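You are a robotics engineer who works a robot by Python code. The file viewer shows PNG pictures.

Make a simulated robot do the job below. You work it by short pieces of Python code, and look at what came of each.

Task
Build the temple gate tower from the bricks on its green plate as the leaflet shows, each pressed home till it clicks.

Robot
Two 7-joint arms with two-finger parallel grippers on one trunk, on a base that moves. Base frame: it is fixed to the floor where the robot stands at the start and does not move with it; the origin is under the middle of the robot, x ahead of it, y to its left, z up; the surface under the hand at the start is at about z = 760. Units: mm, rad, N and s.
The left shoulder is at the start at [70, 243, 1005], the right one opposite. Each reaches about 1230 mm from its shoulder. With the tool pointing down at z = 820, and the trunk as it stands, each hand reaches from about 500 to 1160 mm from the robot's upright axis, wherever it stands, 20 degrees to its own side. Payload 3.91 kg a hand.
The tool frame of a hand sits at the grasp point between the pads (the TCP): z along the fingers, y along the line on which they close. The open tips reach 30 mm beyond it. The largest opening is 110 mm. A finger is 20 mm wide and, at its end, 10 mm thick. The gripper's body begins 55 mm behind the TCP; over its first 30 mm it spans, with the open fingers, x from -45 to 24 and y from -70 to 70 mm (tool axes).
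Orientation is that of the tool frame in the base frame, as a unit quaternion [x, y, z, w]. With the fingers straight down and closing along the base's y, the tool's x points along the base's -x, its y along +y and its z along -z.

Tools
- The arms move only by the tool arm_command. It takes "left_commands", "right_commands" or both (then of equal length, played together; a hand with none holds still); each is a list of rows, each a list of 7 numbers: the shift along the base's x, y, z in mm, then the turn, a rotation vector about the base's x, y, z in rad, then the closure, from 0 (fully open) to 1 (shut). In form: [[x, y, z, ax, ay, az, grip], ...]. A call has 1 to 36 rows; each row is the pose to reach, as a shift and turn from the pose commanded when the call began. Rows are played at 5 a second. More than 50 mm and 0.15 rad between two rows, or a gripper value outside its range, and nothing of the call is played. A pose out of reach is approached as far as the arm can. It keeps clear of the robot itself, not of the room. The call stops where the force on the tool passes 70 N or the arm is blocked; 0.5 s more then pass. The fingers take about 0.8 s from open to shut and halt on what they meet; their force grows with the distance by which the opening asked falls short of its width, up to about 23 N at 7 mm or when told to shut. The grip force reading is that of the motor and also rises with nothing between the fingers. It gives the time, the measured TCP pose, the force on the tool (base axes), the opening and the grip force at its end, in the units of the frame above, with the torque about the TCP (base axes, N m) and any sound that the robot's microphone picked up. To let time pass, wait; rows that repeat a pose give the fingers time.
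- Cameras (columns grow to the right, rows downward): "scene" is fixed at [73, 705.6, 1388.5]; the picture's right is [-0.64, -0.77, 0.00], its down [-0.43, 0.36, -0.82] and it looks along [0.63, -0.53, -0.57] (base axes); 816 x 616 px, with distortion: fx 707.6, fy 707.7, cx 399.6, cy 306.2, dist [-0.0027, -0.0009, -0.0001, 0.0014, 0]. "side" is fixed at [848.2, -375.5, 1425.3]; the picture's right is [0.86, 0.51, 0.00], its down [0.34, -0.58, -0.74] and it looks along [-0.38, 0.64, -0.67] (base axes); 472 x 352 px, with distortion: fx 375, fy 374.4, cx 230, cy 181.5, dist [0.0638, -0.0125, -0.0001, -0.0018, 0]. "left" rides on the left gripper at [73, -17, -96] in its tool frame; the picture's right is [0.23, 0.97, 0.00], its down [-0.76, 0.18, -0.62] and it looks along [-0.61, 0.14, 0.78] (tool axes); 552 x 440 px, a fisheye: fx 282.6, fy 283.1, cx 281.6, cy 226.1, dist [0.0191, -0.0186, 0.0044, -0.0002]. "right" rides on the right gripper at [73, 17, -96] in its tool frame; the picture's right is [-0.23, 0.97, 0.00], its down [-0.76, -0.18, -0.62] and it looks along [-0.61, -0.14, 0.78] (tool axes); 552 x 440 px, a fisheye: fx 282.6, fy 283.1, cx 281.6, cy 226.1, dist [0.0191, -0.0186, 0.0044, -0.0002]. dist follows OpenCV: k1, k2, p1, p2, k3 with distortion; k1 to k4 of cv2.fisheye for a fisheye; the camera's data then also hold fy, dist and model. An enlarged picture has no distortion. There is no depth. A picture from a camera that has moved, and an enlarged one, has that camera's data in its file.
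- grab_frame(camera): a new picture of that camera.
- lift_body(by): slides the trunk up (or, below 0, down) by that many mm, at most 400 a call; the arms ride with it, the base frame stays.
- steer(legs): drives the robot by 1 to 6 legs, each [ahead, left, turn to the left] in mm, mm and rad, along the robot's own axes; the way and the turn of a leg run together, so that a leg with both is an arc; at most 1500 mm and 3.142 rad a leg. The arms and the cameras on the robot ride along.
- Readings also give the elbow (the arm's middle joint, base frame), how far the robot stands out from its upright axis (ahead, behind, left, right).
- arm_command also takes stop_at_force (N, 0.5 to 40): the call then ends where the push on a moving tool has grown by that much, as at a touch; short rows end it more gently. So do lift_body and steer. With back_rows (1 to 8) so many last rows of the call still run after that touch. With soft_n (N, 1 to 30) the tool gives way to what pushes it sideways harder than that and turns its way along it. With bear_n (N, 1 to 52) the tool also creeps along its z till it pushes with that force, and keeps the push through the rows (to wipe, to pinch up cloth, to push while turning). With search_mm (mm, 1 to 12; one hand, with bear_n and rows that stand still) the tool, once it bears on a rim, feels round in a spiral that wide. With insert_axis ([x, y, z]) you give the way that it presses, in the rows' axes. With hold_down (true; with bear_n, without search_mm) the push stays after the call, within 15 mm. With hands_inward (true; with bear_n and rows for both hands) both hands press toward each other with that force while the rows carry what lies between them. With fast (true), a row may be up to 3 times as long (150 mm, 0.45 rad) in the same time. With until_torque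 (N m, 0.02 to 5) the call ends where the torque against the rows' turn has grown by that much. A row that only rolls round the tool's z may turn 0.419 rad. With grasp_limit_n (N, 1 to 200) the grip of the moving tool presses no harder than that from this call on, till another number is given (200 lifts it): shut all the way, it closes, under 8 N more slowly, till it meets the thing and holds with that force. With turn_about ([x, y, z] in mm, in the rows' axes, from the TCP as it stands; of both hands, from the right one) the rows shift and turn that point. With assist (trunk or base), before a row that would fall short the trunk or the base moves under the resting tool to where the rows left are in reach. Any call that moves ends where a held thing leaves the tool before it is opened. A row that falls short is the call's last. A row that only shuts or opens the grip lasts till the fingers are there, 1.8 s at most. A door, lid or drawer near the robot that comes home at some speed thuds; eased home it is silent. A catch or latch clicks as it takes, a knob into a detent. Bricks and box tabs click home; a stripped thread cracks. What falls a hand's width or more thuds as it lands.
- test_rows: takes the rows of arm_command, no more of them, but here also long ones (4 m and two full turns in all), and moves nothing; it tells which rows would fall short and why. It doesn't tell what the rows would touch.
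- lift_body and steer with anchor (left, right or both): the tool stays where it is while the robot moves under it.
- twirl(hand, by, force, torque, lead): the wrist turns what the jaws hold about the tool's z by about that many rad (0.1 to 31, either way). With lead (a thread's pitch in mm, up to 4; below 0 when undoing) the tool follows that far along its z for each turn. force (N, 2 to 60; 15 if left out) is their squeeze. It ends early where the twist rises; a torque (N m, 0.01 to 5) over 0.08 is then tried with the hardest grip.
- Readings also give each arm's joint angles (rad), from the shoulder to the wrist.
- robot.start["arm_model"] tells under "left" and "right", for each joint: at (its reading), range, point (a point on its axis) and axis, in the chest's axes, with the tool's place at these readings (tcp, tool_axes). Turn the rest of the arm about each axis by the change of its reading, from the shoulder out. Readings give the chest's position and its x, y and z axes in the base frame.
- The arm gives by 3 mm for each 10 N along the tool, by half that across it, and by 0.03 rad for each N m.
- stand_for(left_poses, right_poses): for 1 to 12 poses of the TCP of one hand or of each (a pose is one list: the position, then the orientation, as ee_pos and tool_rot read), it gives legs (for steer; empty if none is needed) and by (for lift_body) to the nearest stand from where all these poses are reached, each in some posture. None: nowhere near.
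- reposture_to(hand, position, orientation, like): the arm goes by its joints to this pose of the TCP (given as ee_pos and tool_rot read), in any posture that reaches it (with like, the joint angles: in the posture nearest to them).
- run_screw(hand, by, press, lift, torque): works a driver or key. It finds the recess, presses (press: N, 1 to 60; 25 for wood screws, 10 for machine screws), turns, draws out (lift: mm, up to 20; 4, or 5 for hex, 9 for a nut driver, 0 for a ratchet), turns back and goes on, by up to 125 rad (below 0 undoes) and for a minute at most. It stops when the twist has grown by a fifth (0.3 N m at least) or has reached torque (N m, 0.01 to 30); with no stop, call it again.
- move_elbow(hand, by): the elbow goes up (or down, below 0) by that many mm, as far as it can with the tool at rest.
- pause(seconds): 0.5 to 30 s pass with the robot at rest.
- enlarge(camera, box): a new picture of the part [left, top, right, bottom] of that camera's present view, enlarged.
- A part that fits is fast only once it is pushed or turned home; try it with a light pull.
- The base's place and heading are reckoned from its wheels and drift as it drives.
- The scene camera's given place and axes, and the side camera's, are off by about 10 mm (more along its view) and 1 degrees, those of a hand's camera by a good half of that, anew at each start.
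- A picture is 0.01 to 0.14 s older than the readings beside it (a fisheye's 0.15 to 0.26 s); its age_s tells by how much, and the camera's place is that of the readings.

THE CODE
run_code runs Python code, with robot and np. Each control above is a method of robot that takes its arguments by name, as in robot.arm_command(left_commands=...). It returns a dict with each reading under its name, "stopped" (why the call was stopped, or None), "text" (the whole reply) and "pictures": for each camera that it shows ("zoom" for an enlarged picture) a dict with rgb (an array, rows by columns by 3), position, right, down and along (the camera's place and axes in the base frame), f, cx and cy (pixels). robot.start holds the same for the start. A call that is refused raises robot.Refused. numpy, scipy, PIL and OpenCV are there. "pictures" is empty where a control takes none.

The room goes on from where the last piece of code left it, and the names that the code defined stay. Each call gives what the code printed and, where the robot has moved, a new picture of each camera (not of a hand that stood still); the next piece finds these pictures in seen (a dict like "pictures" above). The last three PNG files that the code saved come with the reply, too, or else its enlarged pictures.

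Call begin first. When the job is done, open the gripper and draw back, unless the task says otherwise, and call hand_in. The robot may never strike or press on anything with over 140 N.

Request:
begin()

```text
The code runs in /workdir/runs/start0.
time: 0.0
left_ee_pos: [731.7, 558.3, 1063.8]
left_tool_rot: [0.0, 1.0, -0.001, -0.001]
left_force: [-0.5, -0.4, 0.2]
left_torque: [-0.01, 0.0, -0.01]
left_grip_width: 109.9
left_grip_force: 0.1
left_joint angles: [1.677, 1.18, -1.215, 1.634, 1.641, -2.014, 0.476]
left_elbow: [305.7, 728.6, 1043.9]
right_ee_pos: [633.4, -103.5, 1026.5]
right_tool_rot: [-0.001, 1.0, -0.001, 0.0]
right_force: [0.3, 0.1, -1.3]
right_torque: [0.01, 0.04, -0.02]
right_grip_width: 110.2
right_grip_force: 0.0
right_joint angles: [1.555, 0.661, -1.1, 2.039, -1.37, 1.983, -1.726]
right_elbow: [518.2, -551.2, 1018.6]
trunk travel left (down, up): [-450.0, 490.0]
robot x, y, heading: [3.1, 0.7, 0.006]
stands out: [797.0, 270.0, 817.0, 639.0]
chest position: [8.9, 1.9, 1003.4]
chest axes: [[1.0, 0.0, -0.009], [0.0, 1.0, -0.0024], [0.009, 0.0024, 1.0]]
at 0 s; pictures: scene, right, left, side
```

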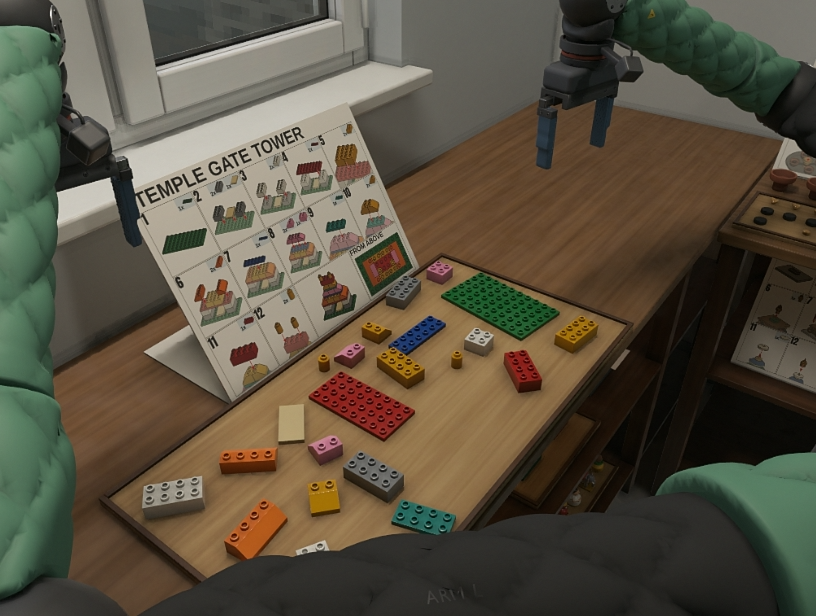

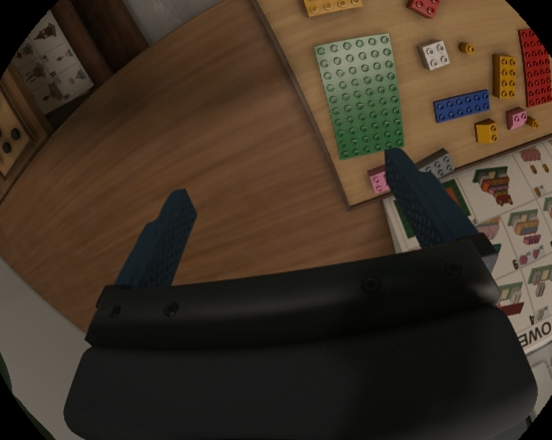

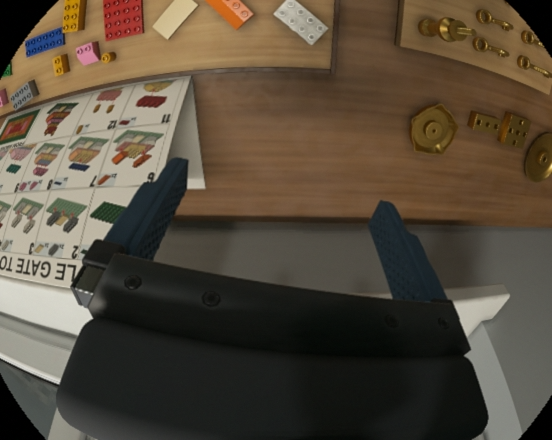

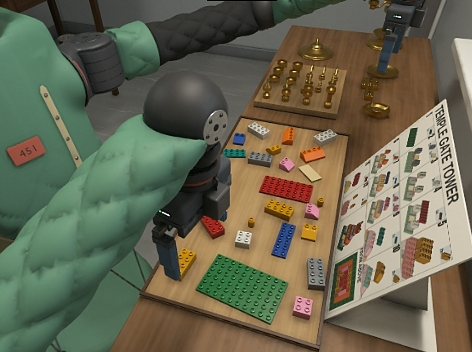

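```python
print(robot.start.keys())
print({k:(v if k!='rgb' else v.shape) for k,v in robot.start['pictures']['scene'].items()})
print(robot.start['arm_model'])
r=robot.enlarge(camera='scene',box=[120,90,430,410])
print(r['text'])
print({k:(v if k!='rgb' else v.shape) for k,v in r['pictures']['zoom'].items()})
```

```text
dict_keys(['stopped', 'text', 'time', 'left_ee_pos', 'left_tool_rot', 'left_force', 'left_torque', 'left_grip_width', 'left_grip_force', 'left_joint angles', 'left_elbow', 'right_ee_pos', 'right_tool_rot', 'right_force', 'right_torque', 'right_grip_width', 'right_grip_force', 'right_joint angles', 'right_elbow', 'trunk travel left (down, up)', 'robot x, y, heading', 'stands out', 'chest position', 'chest axes', 'pictures', 'arm_model'])
{'position': array([  73. ,  705.6, 1388.5]), 'right': array([-0.6429, -0.766 ,  0.    ]), 'down': array([-0.4348,  0.365 , -0.8232]), 'along': array([ 0.6306, -0.5293, -0.5677]), 'f': 707.6, 'cx': 399.6, 'cy': 306.2, 'fy': 707.7, 'dist': array([-0.0027, -0.0009, -0.0001,  0.0014,  0.    ]), 'model': 'radial', 'age_s': 0.03, 'rgb': (616, 816, 3)}
{'left': {'at': [1.67709, 1.18002, -1.21492, 1.6338, 1.64061, -2.01463, 0.47647], 'range': [[-1.15192, 2.96706], [-0.40143, 2.56563], [-2.56563, 2.56563], [0.03491, 2.51327], [-2.86234, 2.86234], [-2.00713, 2.00713], [-3.00197, 3.00197]], 'point': [[60.9, 153.4, 1.7], [60.9, 240.1, 1.9], [122.3, 390.1, 9.3], [296.0, 726.8, 43.3], [439.0, 693.8, 116.5], [709.0, 552.7, 266.2], [709.9, 553.0, 211.3]], 'axis': [[0.0, -1.0, -0.0024], [-0.1151, -0.0024, 0.9934], [-0.3783, -0.9245, -0.0461], [0.4278, -0.1305, -0.8944], [-0.7954, 0.4156, -0.4411], [-0.4581, -0.8889, -0.0114], [-0.0169, -0.0041, 0.9998]], 'slides': [False, False, False, False, False, False, False], 'tcp': [712.2, 553.5,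 76.3], 'tool_axes': [[-0.9999, -0.0005, -0.0169], [-0.0006, 1.0, 0.0041], [0.0169, 0.0041, -0.9998]]}, 'right': {'at': [1.55579, 0.662, -1.10026, 2.03854, -1.36991, 1.98287, -1.72631], 'range': [[-1.15192, 2.96706], [-0.40143, 2.56563], [-2.56563, 2.56563], [0.03491, 2.51327], [-2.86234, 2.86234], [-2.00713, 2.00713], [-3.00197, 3.00197]], 'point': [[60.9, -158.3, 0.9], [60.9, -244.9, 0.7], [188.9, -344.7, -0.3], [507.9, -551.3, 14.2], [565.0, -415.5, 86.4], [611.0, -108.8, 224.2], [612.0, -108.6, 169.2]], 'axis': [[0.0, -1.0, -0.0024], [-0.0059, 0.0024, -1.0], [0.7888, -0.6147, -0.0061], [-0.2734, -0.3598, 0.8921], [0.1357, 0.9037, 0.4061], [-0.9877, 0.1556, -0.0163], [0.0171, 0.0035, -0.9998]], 'slides': [False, False, False, False, False, False, False], 'tcp': [614.3, -108.1, 34.3], 'tool_axes': [[-0.9999, 0.0007, -0.0171], [0.0006, 1.0, 0.0035], [0.0171, 0.0035, -0.9998]]}}
1.91 times; it has an f, cx and cy of its own
{'position': array([  73. ,  705.6, 1388.5]), 'right': array([-0.6429, -0.766 ,  0.    ]), 'down': array([-0.4348,  0.365 , -0.8232]), 'along': array([ 0.6306, -0.5293, -0.5677]), 'f': 1351.0, 'cx': 646.5, 'cy': 413.4, 'age_s': 0.03, 'rgb': (612, 816, 3)}
at 0 s; pictures: 002_zoom.png
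```

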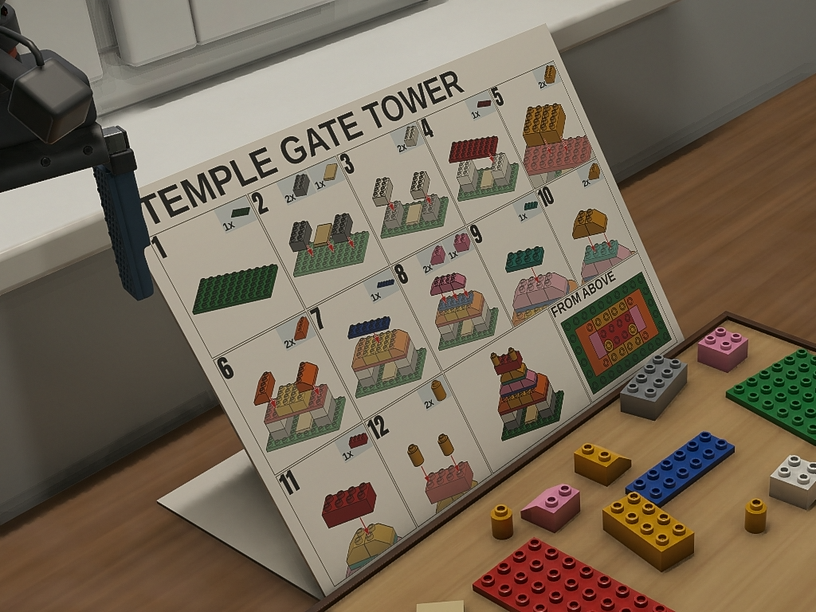

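```python
from PIL import Image
import cv2
def zoom(cam,box,name=None):
    r=robot.enlarge(camera=cam,box=list(box))
    p=r['pictures']['zoom']
    if name: Image.fromarray(p['rgb']).save(name)
    return p
z1=zoom('scene',[135,165,271,267],'a1.png')
z2=zoom('scene',[245,115,381,217],'a2.png')
z3=zoom('scene',[165,235,301,337],'a3.png')
```

```text
at 0 s; pictures: a1.png, a2.png, a3.png
```

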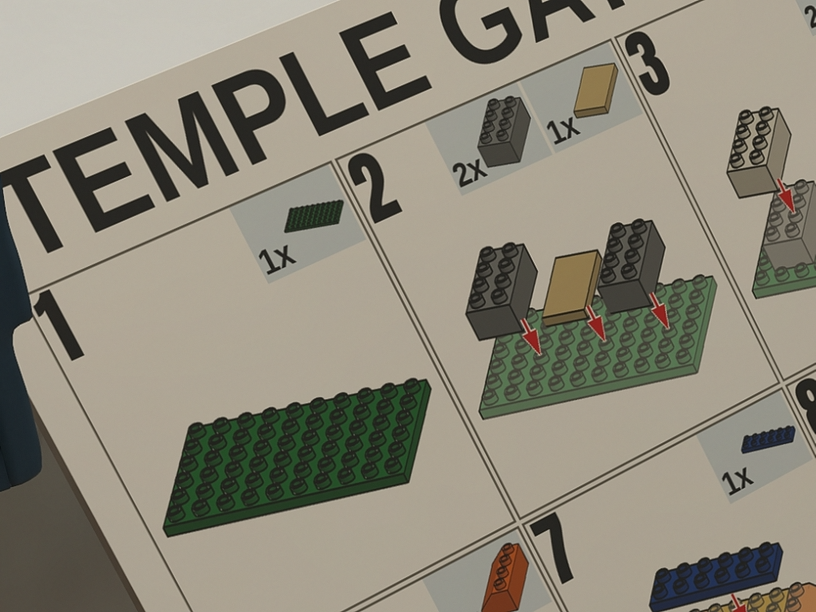

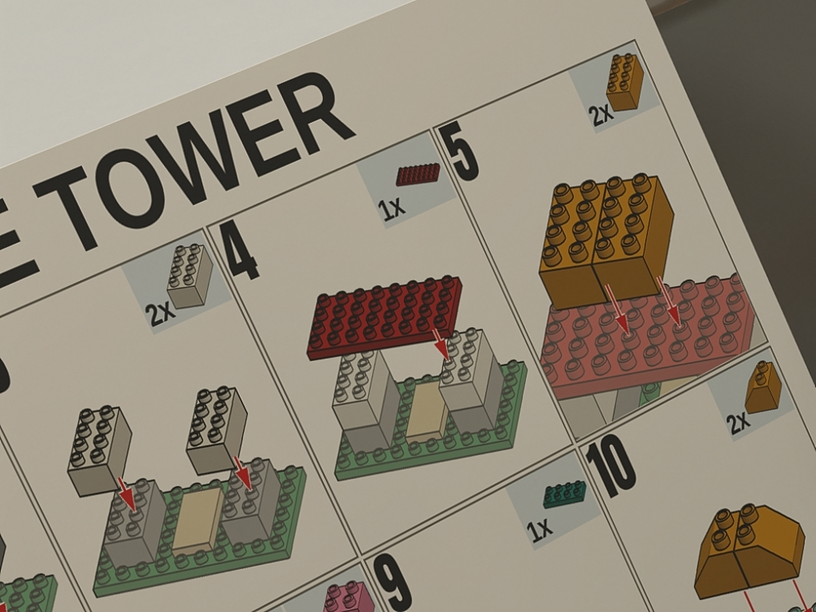

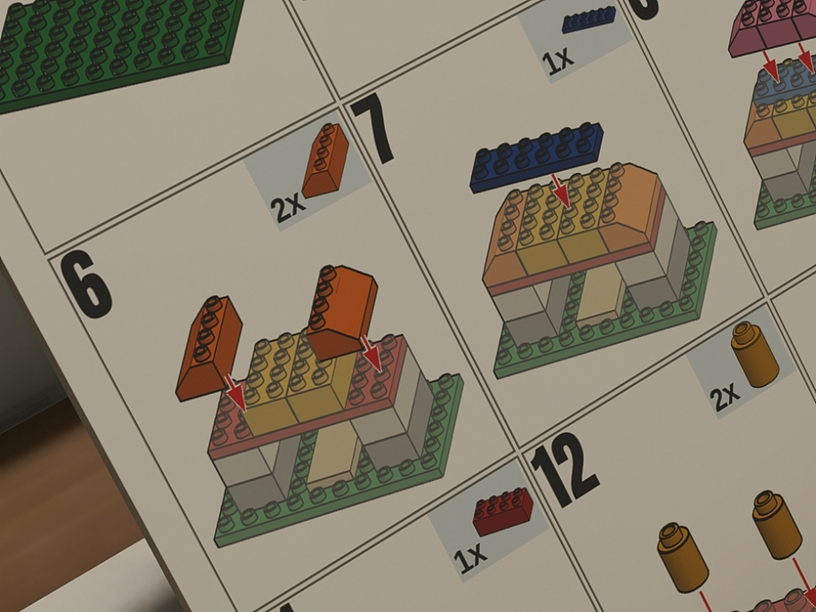

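```python
z4=zoom('scene',[265,175,401,277],'a4.png')
z5=zoom('scene',[195,290,331,392],'a5.png')
z6=zoom('scene',[295,225,431,327],'a6.png')
```

```text
at 0 s; pictures: a4.png, a5.png, a6.png
```

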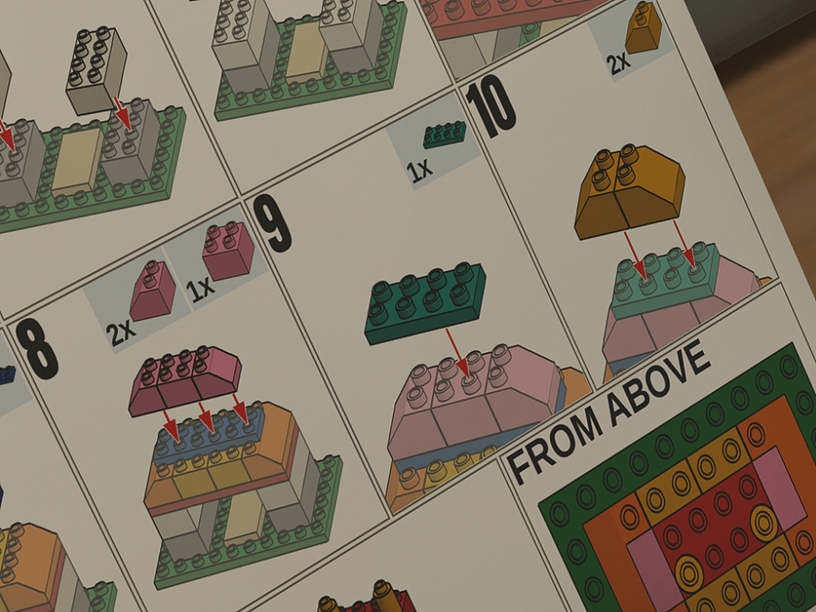

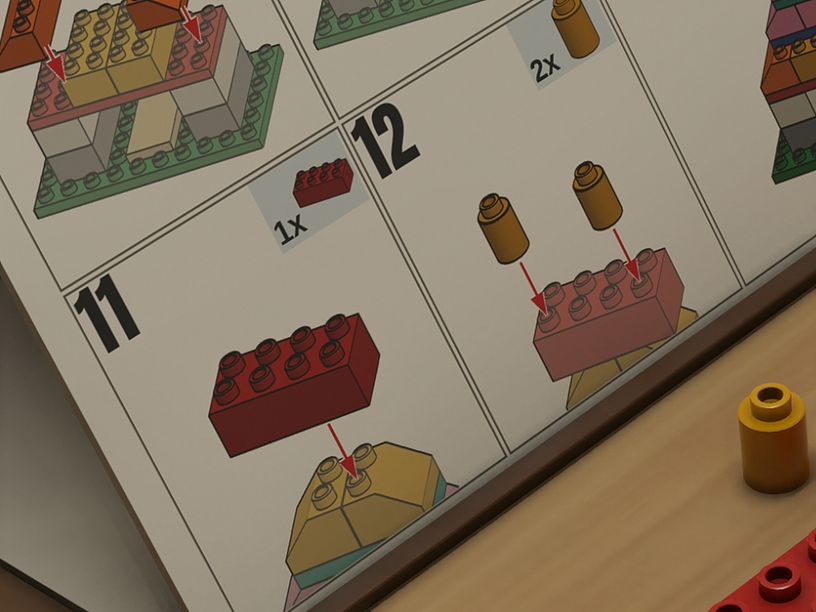

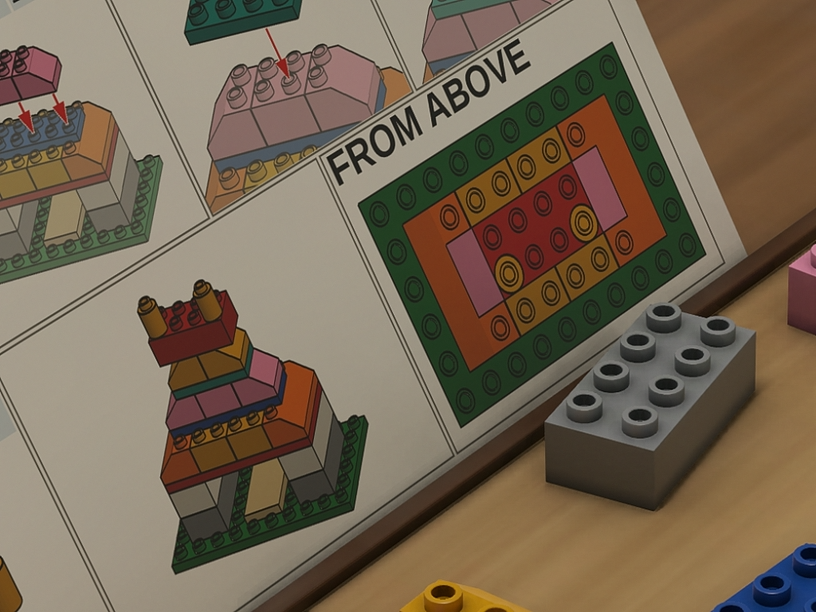

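```python
z=zoom('side',[130,100,370,340],'a1.png')
z=zoom('scene',[300,240,640,450],'a2.png')
z=zoom('scene',[110,370,470,600],'a3.png')
```

```text
at 0 s; pictures: a1.png, a2.png, a3.png
```

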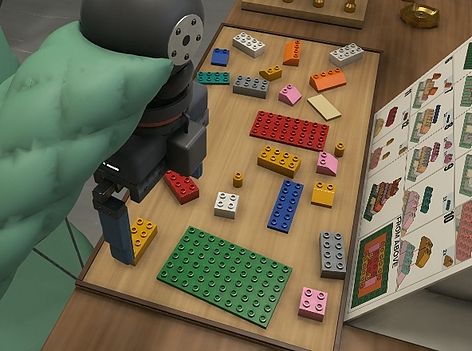

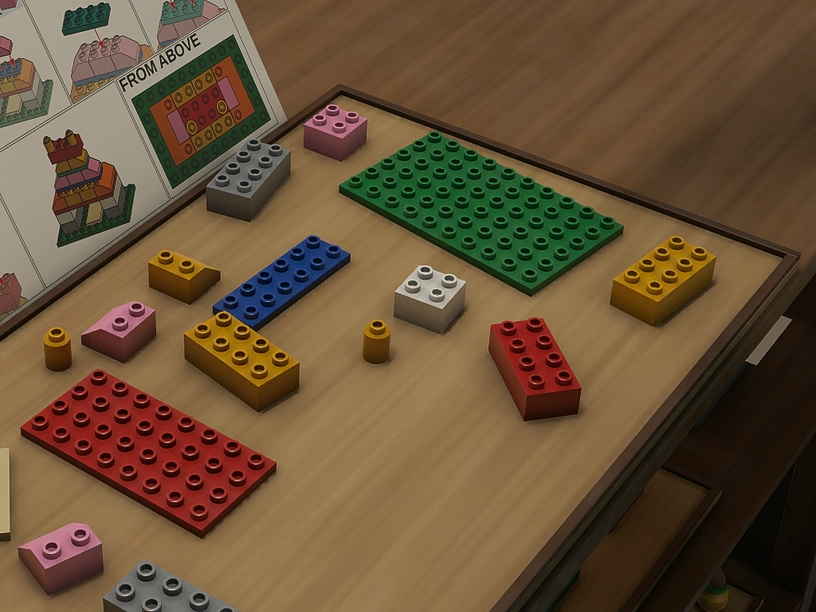

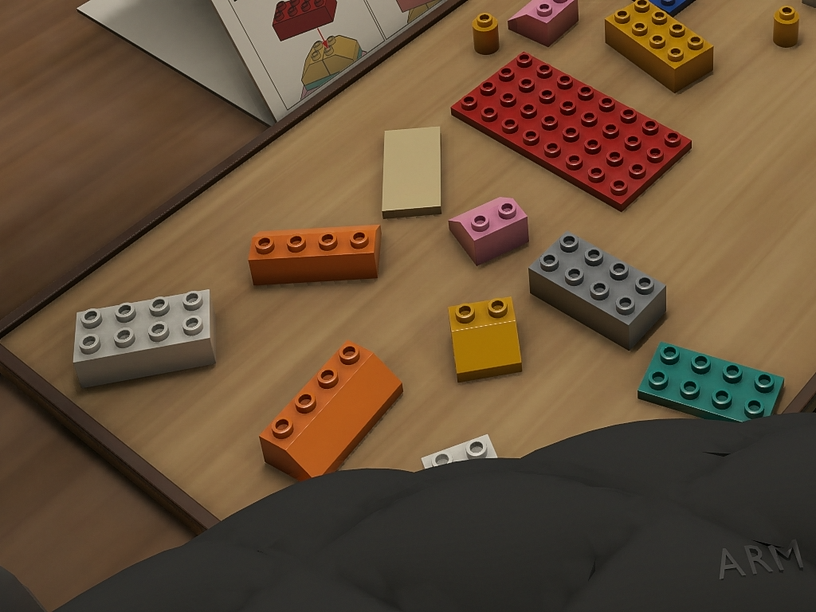

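```python
from scipy.spatial.transform import Rotation as Rot
from scipy.optimize import least_squares
np.set_printoptions(precision=2,suppress=True,linewidth=150)
def camR(p): return np.array([p['right'],p['down'],p['along']]).T  # cam->base
def Kof(p): return np.array([[p['f'],0,p['cx']],[0,p.get('fy',p['f']),p['cy']],[0,0,1.]])
def unproj_c(p,uv):
    uv=np.array(uv,float).reshape(-1,1,2)
    m=p.get('model')
    if m=='fisheye': n=cv2.fisheye.undistortPoints(uv,Kof(p),np.array(p['dist'],float))
    elif m=='radial': n=cv2.undistortPoints(uv,Kof(p),np.array(p['dist'],float))
    else: n=(uv-[p['cx'],p['cy']])/p['f']
    n=n.reshape(-1,2); return np.c_[n,np.ones(len(n))]
def proj_c(p,Xc):
    Xc=np.array(Xc,float).reshape(-1,3)
    m=p.get('model')
    if m=='fisheye':
        r=np.hypot(Xc[:,0],Xc[:,1])+1e-12; th=np.arctan2(r,Xc[:,2]); k=p['dist']
        td=th*(1+k[0]*th**2+k[1]*th**4+k[2]*th**6+k[3]*th**8)
        return np.c_[p['f']*td*Xc[:,0]/r+p['cx'],p['fy']*td*Xc[:,1]/r+p['cy']]
    if m=='radial':
        return cv2.projectPoints(Xc,np.zeros(3),np.zeros(3),Kof(p),np.array(p['dist'],float))[0].reshape(-1,2)
    return Xc[:,:2]/Xc[:,2:]*p['f']+[p['cx'],p['cy']]
def proj(p,X): return proj_c(p,(np.array(X,float).reshape(-1,3)-p['position'])@camR(p))
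def rays(p,uv): d=unproj_c(p,uv)@camR(p).T; return d/np.linalg.norm(d,axis=1,keepdims=True)
def onz(p,uv,z):
    d=rays(p,uv); t=(z-p['position'][2])/d[:,2]; return p['position']+d*t[:,None]
def tri(obs):
    A=np.zeros((3,3));b=np.zeros(3)
    for p,uv in obs:
        d=rays(p,uv)[0];M=np.eye(3)-np.outer(d,d);A+=M;b+=M@p['position']
    return np.linalg.solve(A,b)
P0=robot.start['pictures']
print(P0['right']['model'])
sc,sd,rr=P0['scene'],P0['side'],P0['right']
for a,b,c in [((441,296),(272,323),(404,147)),((480,272),(288,283),(340,158)),((559,311),(195,290),(314,46)),((520,337),(219,254),(389,33))]:
    print(onz(sc,a,775),onz(sd,b,775),onz(rr,c,775))
print(tri([(sc,(480,272)),(sd,(272,323))]),tri([(sc,(441,296)),(sd,(288,283))]),tri([(sc,(559,311)),(sd,(195,290))]),tri([(sc,(520,337)),(sd,(219,254))]))
print('tray',onz(sc,[(442,255),(632,322),(102,498)],775))
def ortho(p,x0,x1,y0,y1,z,s=2):
    # picture: up=+x, left=+y
    xs=np.arange(x1,x0,-1/s);ys=np.arange(y1,y0,-1/s)
    Y,X=np.meshgrid(ys,xs)
    uv=proj(p,np.c_[X.ravel(),Y.ravel(),np.full(X.size,z)]).reshape(*X.shape,2).astype(np.float32)
    return cv2.remap(p['rgb'],uv[...,0],uv[...,1],cv2.INTER_CUBIC)
def grid(im,x0,x1,y0,y1,s,step=50):
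    im=im.copy()
    for x in np.arange(np.ceil(x0/step)*step,x1,step):
        r=int((x1-x)*s);cv2.line(im,(0,r),(im.shape[1],r),(255,255,255),1);cv2.putText(im,str(int(x)),(0,r-2),0,0.45,(0,255,255),1)
    for y in np.arange(np.ceil(y0/step)*step,y1,step):
        c=int((y1-y)*s);cv2.line(im,(c,0),(c,im.shape[0]),(255,255,255),1);cv2.putText(im,str(int(y)),(c+2,12),0,0.45,(0,255,255),1)
    return im
def save(im,n): Image.fromarray(im).save(n)
save(grid(ortho(sc,350,850,-100,650,780,1.5),350,850,-100,650,1.5),'a1.png')
save(grid(ortho(sd,350,850,-100,650,780,1.5),350,850,-100,650,1.5),'a2.png')
```

```text
fisheye
[[734.43  66.13 775.  ]] [[740.75 -47.26 775.  ]] [[733.92  47.01 775.  ]]
[[745.37 -31.08 775.  ]] [[731.54  43.6  775.  ]] [[734.7  -46.34 775.  ]]
[[589.82 -42.69 775.  ]] [[582.33 -63.84 775.  ]] [[581.84 -54.01 775.  ]]
[[583.67  51.28 775.  ]] [[576.7   32.81 775.  ]] [[577.13  39.09 775.  ]]
[744.89 -40.13 769.59] [735.67  54.69 766.5 ] [587.59 -55.76 769.2 ] [581.07  41.16 769.82]
tray [[ 825.81  -20.7   775.  ]
 [ 502.15 -103.01  775.  ]
 [ 680.61  622.56  775.  ]]
at 0 s; pictures: a1.png, a2.png
```

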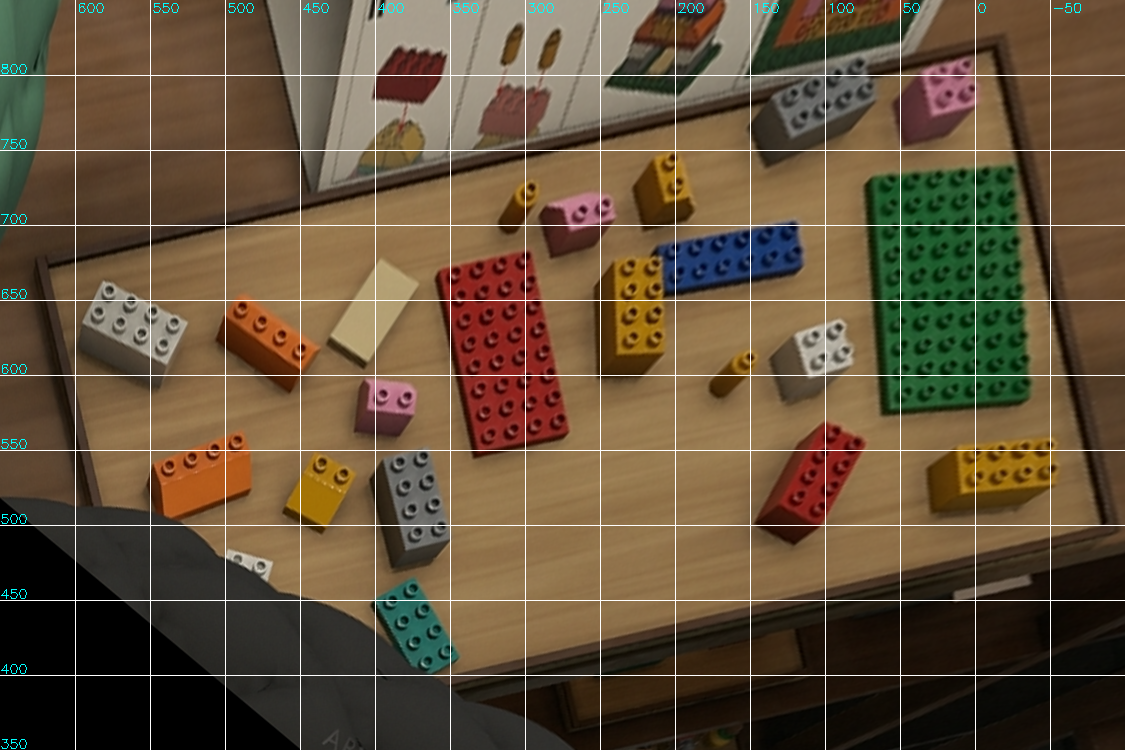

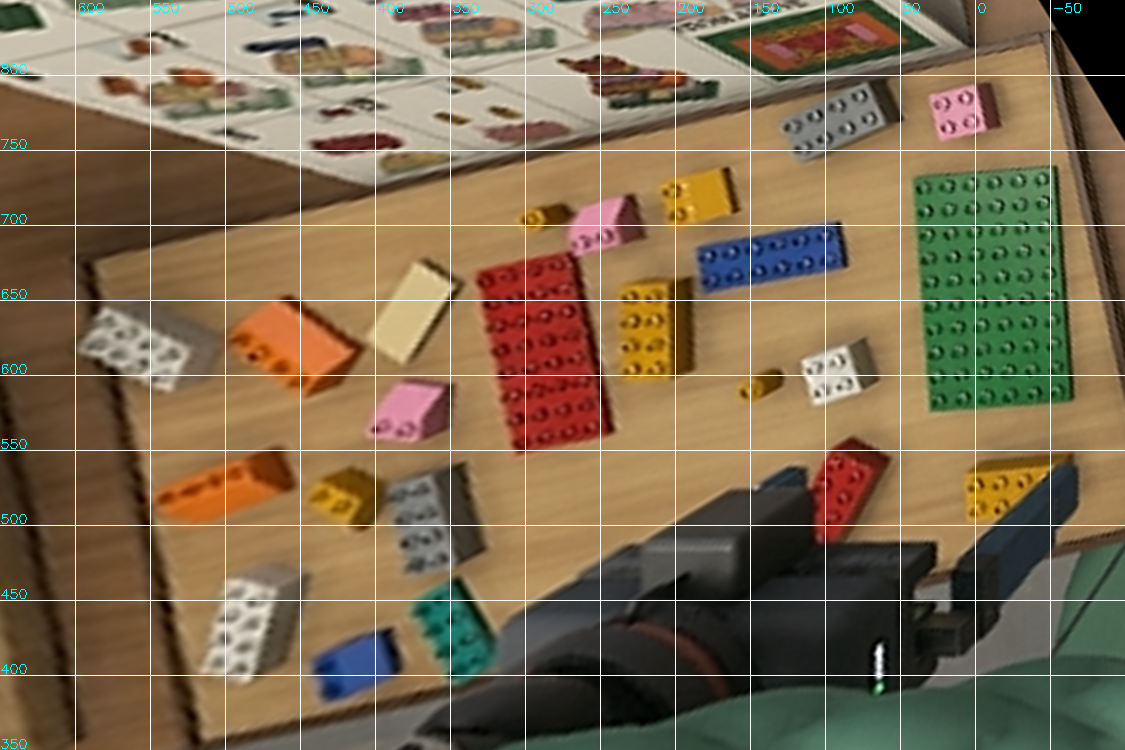

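```python
import pickle,time
R0=Rot.from_quat([0,1,0,0])
S=dict(robot.start)
GR={'left':0.0,'right':0.0}
def upd(r):
    global S
    for k,v in r.items():
        if k not in('pictures',): S[k]=v
    return r
def pos(h): return np.array(S[h+'_ee_pos'],float)
def rot(h): return Rot.from_quat(S[h+'_tool_rot'])
def Ry(yaw,pitch=0,roll=0): return Rot.from_euler('z',yaw,degrees=True)*Rot.from_euler('yx',[pitch,roll],degrees=True)*R0
def yawof(h):
    m=(rot(h)*R0.inv()).as_matrix(); return np.degrees(np.arctan2(m[1,0],m[0,0]))
def mkrows(h,p,R,g,step=40,astep=0.12,hold=1):
    d=np.array(p,float)-pos(h); rv=(R*rot(h).inv()).as_rotvec() if R is not None else np.zeros(3)
    n=int(max(1,np.ceil(np.linalg.norm(d)/step),np.ceil(np.linalg.norm(rv)/astep)))
    rows=[[*(d*(i+1)/n),*(rv*(i+1)/n),g] for i in range(n)]
    rows+= [rows[-1]]*hold
    return [[float(x) for x in r] for r in rows]
def cmd(h,rows,**kw):
    r=robot.arm_command(**{h+'_commands':[[float(x) for x in q] for q in rows]},**kw); upd(r); GR[h]=rows[-1][6]
    if r['stopped']: print('STOPPED:',r['stopped'])
    return r
def move(h,p,R=None,g=None,step=40,hold=1,**kw):
    g=GR[h] if g is None else g
    return cmd(h,mkrows(h,p,R,g,step=step,hold=hold),**kw)
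def st(h): print(h,'pos',pos(h),'rv',np.degrees((rot(h)*R0.inv()).as_rotvec()),'F',S[h+'_force'],'T',S[h+'_torque'],'w',S[h+'_grip_width'],S[h+'_grip_force'])
r=move('right',[690,-10,900],Ry(0))
print(r['text'])
print({k:(v if k!='rgb' else v.shape) for k,v in r['pictures']['right'].items()})
r=robot.grab_frame(camera='right'); print(r.keys(), r['text'])
print({k:(v if k!='rgb' else v.shape) for k,v in r['pictures']['right'].items()})
```

```text
time: 2.3
left_ee_pos: [731.5, 557.8, 1063.8]
left_tool_rot: [0.0, 1.0, -0.002, -0.001]
left_force: [-0.9, 0.0, 0.4]
left_torque: [-0.04, -0.01, -0.01]
left_grip_width: 109.9
left_grip_force: 0.1
left_joint angles: [1.681, 1.183, -1.223, 1.639, 1.644, -2.009, 0.478]
left_elbow: [303.5, 730.7, 1046.7]
right_ee_pos: [689.4, -12.2, 901.3]
right_tool_rot: [-0.001, 1.0, -0.001, 0.0]
right_force: [-0.6, -0.4, -0.2]
right_torque: [-0.01, 0.0, -0.01]
right_grip_width: 110.2
right_grip_force: 0.1
right_joint angles: [1.634, 0.552, -1.47, 1.923, -1.48, 1.676, -1.761]
right_elbow: [550.2, -494.4, 1040.9]
right joints allow a turn about the tool's z of: [4.712, -1.222]
trunk travel left (down, up): [-450.0, 490.0]
robot x, y, heading: [3.1, 0.7, 0.006]
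stands out: [797.0, 270.0, 818.0, 570.0]
chest position: [9.5, 3.1, 1006.6]
chest axes: [[1.0, 0.0, -0.0093], [-0.0001, 1.0, -0.003], [0.0093, 0.003, 1.0]]
Traceback (most recent call last):
  File "code6", line 32, in <module>
    print({k:(v if k!='rgb' else v.shape) for k,v in r['pictures']['right'].items()})
                                                     ~~~~~~~~~~~~~^^^^^^^^^
KeyError: 'right'
at 2 s; pictures: scene, right, side
```

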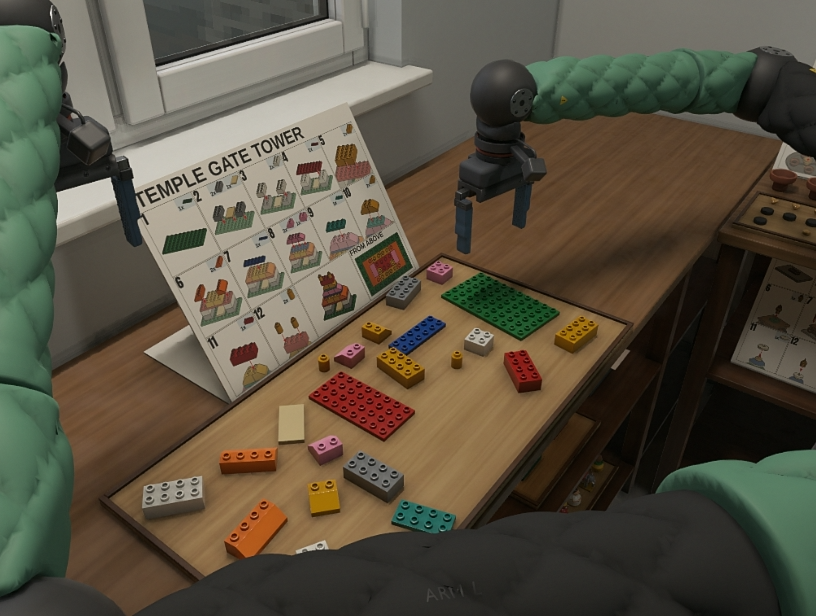

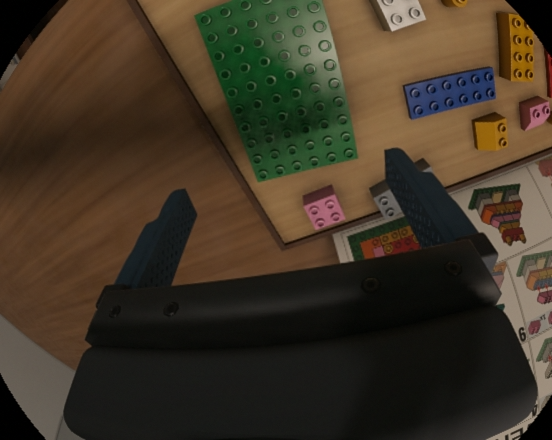

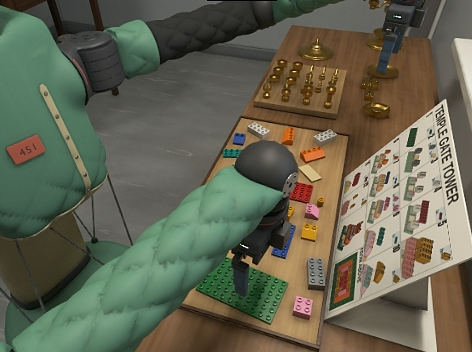

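```python
np.set_printoptions(precision=4,suppress=True,linewidth=150)
r=robot.grab_frame(camera='right'); print(r.keys(), r['text'])
print({k:(v if k!='rgb' else v.shape) for k,v in r['pictures']['right'].items()})
z=zoom('right',[180,0,400,190],'a1.png')
print({k:(v if k!='rgb' else v.shape) for k,v in z.items()})
z=zoom('right',[280,150,372,224],'a2.png')
print({k:(v if k!='rgb' else v.shape) for k,v in z.items()})
print(S['right_tool_rot'],S['right_ee_pos'])
```

```text
dict_keys(['stopped', 'text', 'taken', 'pictures']) taken
{'position': array([616.3,   4.7, 999.9]), 'right': array([ 0.2282,  0.9736, -0.0028]), 'down': array([ 0.7618, -0.1768,  0.6232]), 'along': array([ 0.6063, -0.1444, -0.782 ]), 'f': 282.6, 'cx': 281.6, 'cy': 226.1, 'fy': 283.1, 'dist': array([ 0.0191, -0.0186,  0.0044, -0.0002]), 'model': 'fisheye', 'age_s': 0.224, 'rgb': (440, 552, 3)}
{'position': array([616.3,   4.7, 999.9]), 'right': array([ 0.2282,  0.9736, -0.0028]), 'down': array([ 0.7618, -0.1768,  0.6232]), 'along': array([ 0.6063, -0.1444, -0.782 ]), 'f': 516.3, 'cx': 251.6, 'cy': 595.2, 'age_s': 0.224, 'rgb': (552, 552, 3)}
{'position': array([616.3,   4.7, 999.9]), 'right': array([ 0.2282,  0.9736, -0.0028]), 'down': array([ 0.7618, -0.1768,  0.6232]), 'along': array([ 0.6063, -0.1444, -0.782 ]), 'f': 1601.9, 'cx': 9.3, 'cy': 509.6, 'age_s': 0.224, 'rgb': (552, 552, 3)}
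[-0.001, 1.0, -0.001, 0.0] [689.4, -12.2, 901.3]
at 2 s; pictures: a1.png, a2.png
```

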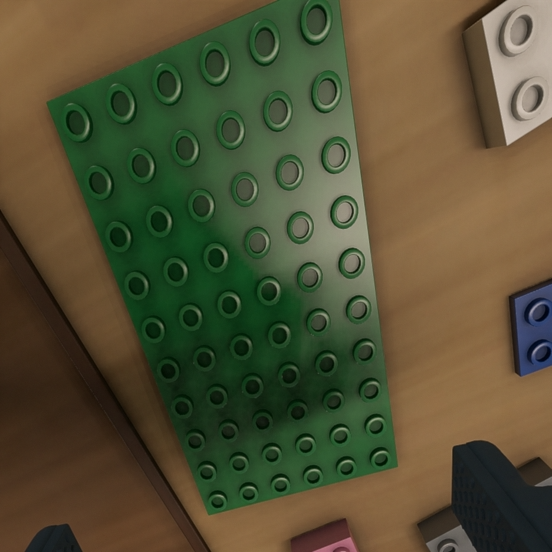

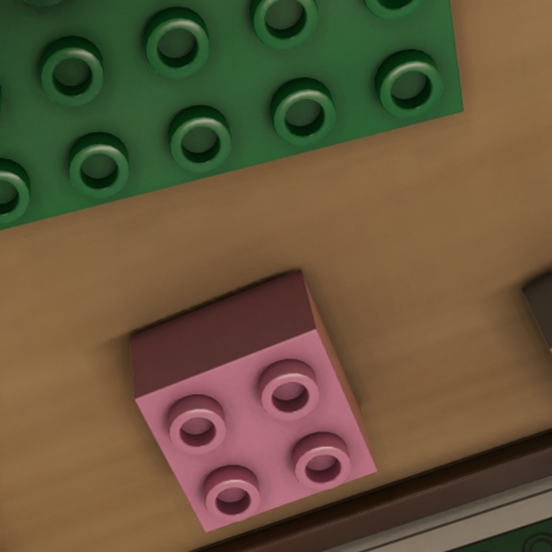

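```python
print(P0['right']['position']-robot.start['right_ee_pos'],P0['left']['position']-robot.start['left_ee_pos'])
t=time.time(); z=zoom('right',[280,150,372,224]); print(time.time()-t)
t=time.time(); r=upd(robot.pause(seconds=0.5)); print(time.time()-t); st('right')
z=zoom('right',[280,150,372,224]);print(z['position']-pos('right'))
for p,yaw in [((430,480,810),0),((430,350,810),20),((620,560,810),60),((620,560,810),-30),((520,510,810),-80),((520,510,810),100),((530,-10,810),90),((775,100,810),10)]:
    d=np.array(p)-pos('right'); rv=(Ry(yaw)*rot('right').inv()).as_rotvec()
    r=robot.test_rows(right_commands=[[*map(float,d),*map(float,rv),0]]); print(p,yaw,r['text'])
```

```text
[-72.4  16.2  98.6] [-71.8 -17.1  96.3]
1.4101231098175049
0.47437429428100586
right pos [689.5 -12.1 901.2] rv [-0.1146  0.      0.1146] F [-0.2, 0.0, -0.3] T [0.0, -0.01, -0.03] w 110.2 0.0
[-73.   16.9  98.6]
(430, 480, 810) 0 every row is in reach
(430, 350, 810) 20 every row is in reach
(620, 560, 810) 60 right hand would fall short: row 1 (row 1: joint 2 at its end (1 is at the shoulder); short by 59.0 mm and 0.105 rad; no clear posture reaches the last pose from here; it does with the base 71.0 mm ahead and 71.0 to the left; it does with the tool turned by [0.506, 0.14, 0.0] rad about the base axes; with assist the robot looks for a place from which the rows are in reach)
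(620, 560, 810) -30 right hand would fall short: row 1 (row 1: joint 2 at its end (1 is at the shoulder); short by 59.0 mm and 0.052 rad; no clear posture reaches the last pose from here; it does with the base 71.0 mm ahead and 71.0 to the left; it does with the tool turned by [0.506, 0.14, 0.0] rad about the base axes; with assist the robot looks for a place from which the rows are in reach)
(520, 510, 810) -80 right hand would fall short: row 1 (row 1: joint 2 at its end (1 is at the shoulder); short by 4.0 mm and 0.0 rad; no clear posture reaches the last pose from here; it does with the base 71.0 mm ahead and 71.0 to the left; it does with the tool turned by [0.157, 0.209, 0.0] rad about the base axes; with assist the robot looks for a place from which the rows are in reach)
(520, 510, 810) 100 right hand would fall short: row 1 (row 1: joint 7 at its end (1 is at the shoulder); short by 47.0 mm and 0.157 rad; no clear posture reaches the last pose from here; it does with the base 71.0 mm ahead and 71.0 to the left; it does with the tool turned by [0.157, 0.209, 0.0] rad about the base axes; with assist the robot looks for a place from which the rows are in reach)
(530, -10, 810) 90 every row is in reach
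(775, 100, 810) 10 every row is in reach
at 3 s; pictures: scene, side, 017_zoom.png, 019_zoom.png
```

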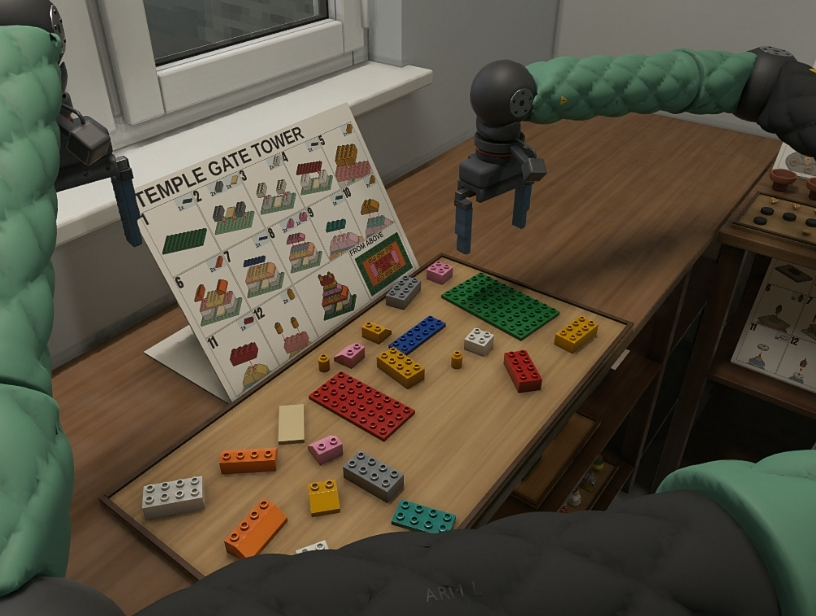

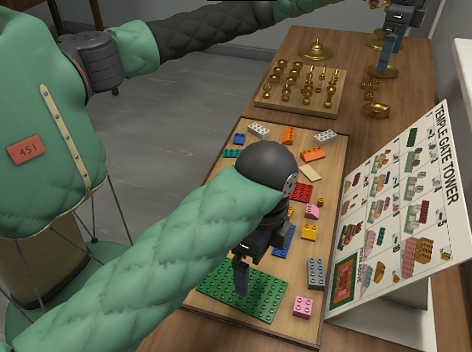

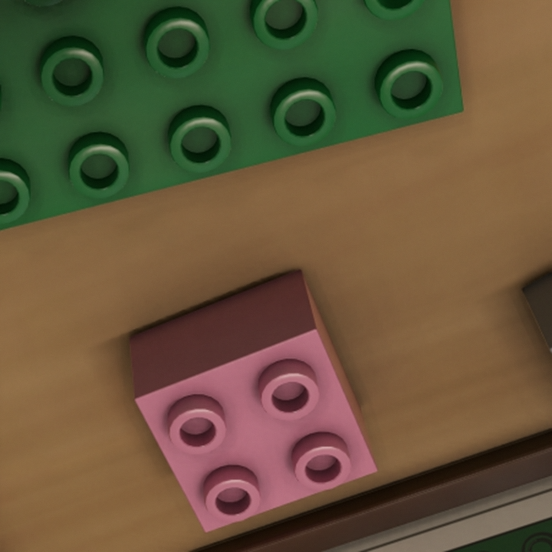

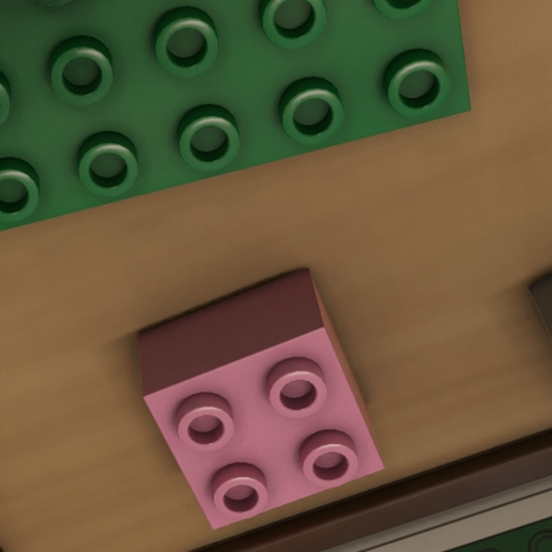

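```python
def test(h,p,yaw):
    d=np.array(p)-pos(h); rv=(Ry(yaw)*rot(h).inv()).as_rotvec()
    r=robot.test_rows(**{h+'_commands':[[*map(float,d),*map(float,rv),0]]}); print(p,yaw,r['text'][:260])
for p,yaw in [((430,480,800),80),((430,480,800),-100),((430,350,800),-60),((620,560,800),-30),((520,510,800),10),((530,-10,800),10),((775,100,800),20),((780,10,800),15),((610,0,800),3),((720,0,800),3),((665,0,930),3),((665,0,830),170),((665,0,830),-170),((665,0,830),90),((665,0,830),-90)]:
    test('left',p,yaw)
```

```text
(430, 480, 800) 80 every row is in reach
(430, 480, 800) -100 every row is in reach
(430, 350, 800) -60 left hand would fall short: row 1 (row 1: joint 4 at its end (1 is at the shoulder); short by 27.0 mm and 0.07 rad; the last pose is in reach with the trunk moved by -150.0 mm; with assist the robot looks for a place from which the rows are in reach)
(620, 560, 800) -30 every row is in reach
(520, 510, 800) 10 every row is in reach
(530, -10, 800) 10 every row is in reach
(775, 100, 800) 20 every row is in reach
(780, 10, 800) 15 left hand would fall short: row 1 (row 1: the arm would meet the other arm; short by 13.0 mm and 0.0 rad; the last pose is in reach with the trunk moved by -50.0 mm; with assist the robot looks for a place from which the rows are in reach)
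(610, 0, 800) 3 left hand would fall short: row 1 (row 1: the arm would meet the other arm; short by 72.0 mm and 0.0 rad; the last pose is in reach with the trunk moved by 50.0 mm; with assist the robot looks for a place from which the rows are in reach)
(720, 0, 800) 3 left hand would fall short: row 1 (row 1: the arm would meet the other arm; short by 96.0 mm and 0.0 rad; the last pose is in reach with the trunk moved by 150.0 mm; with assist the robot looks for a place from which the rows are in reach)
(665, 0, 930) 3 left hand would fall short: row 1 (row 1: the arm would meet the other arm; short by 91.0 mm and 0.0 rad; the last pose is in reach with the trunk moved by -250.0 mm; with assist the robot looks for a place from which the rows are in reach)
(665, 0, 830) 170 left hand would fall short: row 1 (row 1: joint 3, 7 at its end (1 is at the shoulder); short by 173.0 mm and 0.855 rad; the last pose is in reach with the trunk moved by 200.0 mm; with assist the robot looks for a place from which the rows are in reach)
(665, 0, 830) -170 left hand would fall short: row 1 (row 1: the arm would meet the other arm; short by 89.0 mm and 0.436 rad; the last pose is in reach with the trunk moved by 200.0 mm; with assist the robot looks for a place from which the rows are in reach)
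(665, 0, 830) 90 left hand would fall short: row 1 (row 1: the arm would meet the other arm; short by 90.0 mm and 0.227 rad; the last pose is in reach with the trunk moved by 200.0 mm; with assist the robot looks for a place from which the rows are in reach)
(665, 0, 830) -90 left hand would fall short: row 1 (row 1: the arm would meet the other arm; short by 90.0 mm and 0.227 rad; the last pose is in reach with the trunk moved by 200.0 mm; with assist the robot looks for a place from which the rows are in reach)
at 3 s; pictures: scene, side
```

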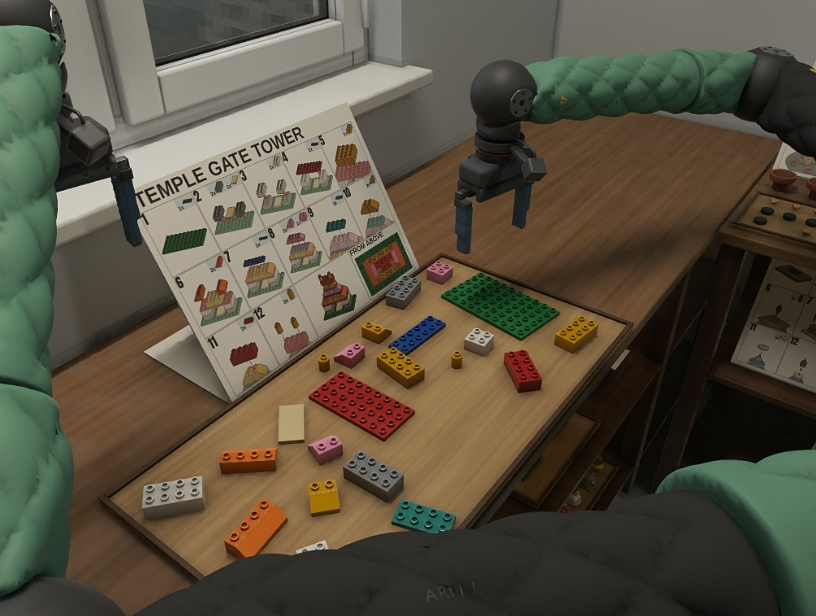

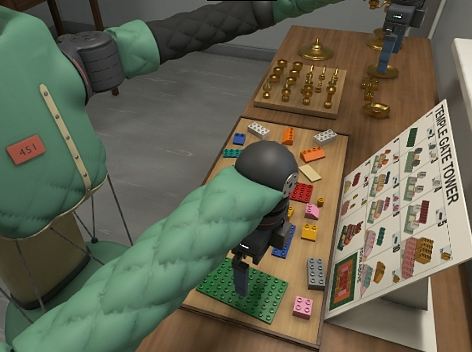

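```python
# leaflet homography from scene: corners of the panel grid (from enlargements)
def z2s(box,uv,p): # zoom px -> normalized cam coords
    return unproj_c(p,uv)[:,:2]
c_tl=z2s(None,[(30,293)],z1)[0]; c_tr=z2s(None,[(636,40)],z2)[0]; c_br=z2s(None,[(724,262)],z6)[0]; c_b=z2s(None,[(506,456)],z5)[0]
c_l2=z2s(None,[(64,295)],z5)[0]
src=np.array([c_tl,c_tr,c_br,c_b,c_l2],np.float32)
dst=np.array([(0,0),(5,0),(5,3),(1,3),(0,2)],np.float32)*[1,1.15]
H,_=cv2.findHomography(dst,src)
def panel(i,j,w=1,px=700):
    xs=np.linspace(i,i+w,int(px*w));ys=np.linspace(j*1.15,(j+1)*1.15,int(px*1.15))
    X,Y=np.meshgrid(xs,ys);q=np.stack([X,Y,np.ones_like(X)],-1)@H.T;n=q[...,:2]/q[...,2:]
    c=n.reshape(-1,2).mean(0)*707.6+[399.6,306.2]
    p=zoom('scene',[int(c[0]-68),int(c[1]-51),int(c[0]+68),int(c[1]+51)])
    uv=(n*p['f']+[p['cx'],p['cy']]).astype(np.float32)
    im=cv2.remap(p['rgb'],uv[...,0],uv[...,1],cv2.INTER_CUBIC)
    return np.clip(im*1.35,0,255).astype(np.uint8)
save(np.hstack([panel(1,0),panel(2,0)]),'a1.png')
save(np.hstack([panel(3,0),panel(0,1)]),'a2.png')
save(np.hstack([panel(2,2),panel(3.0,2,1)*0,panel(4,2)][::2]),'a3.png')
```

```text
at 3 s; pictures: a1.png, a2.png, a3.png
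```

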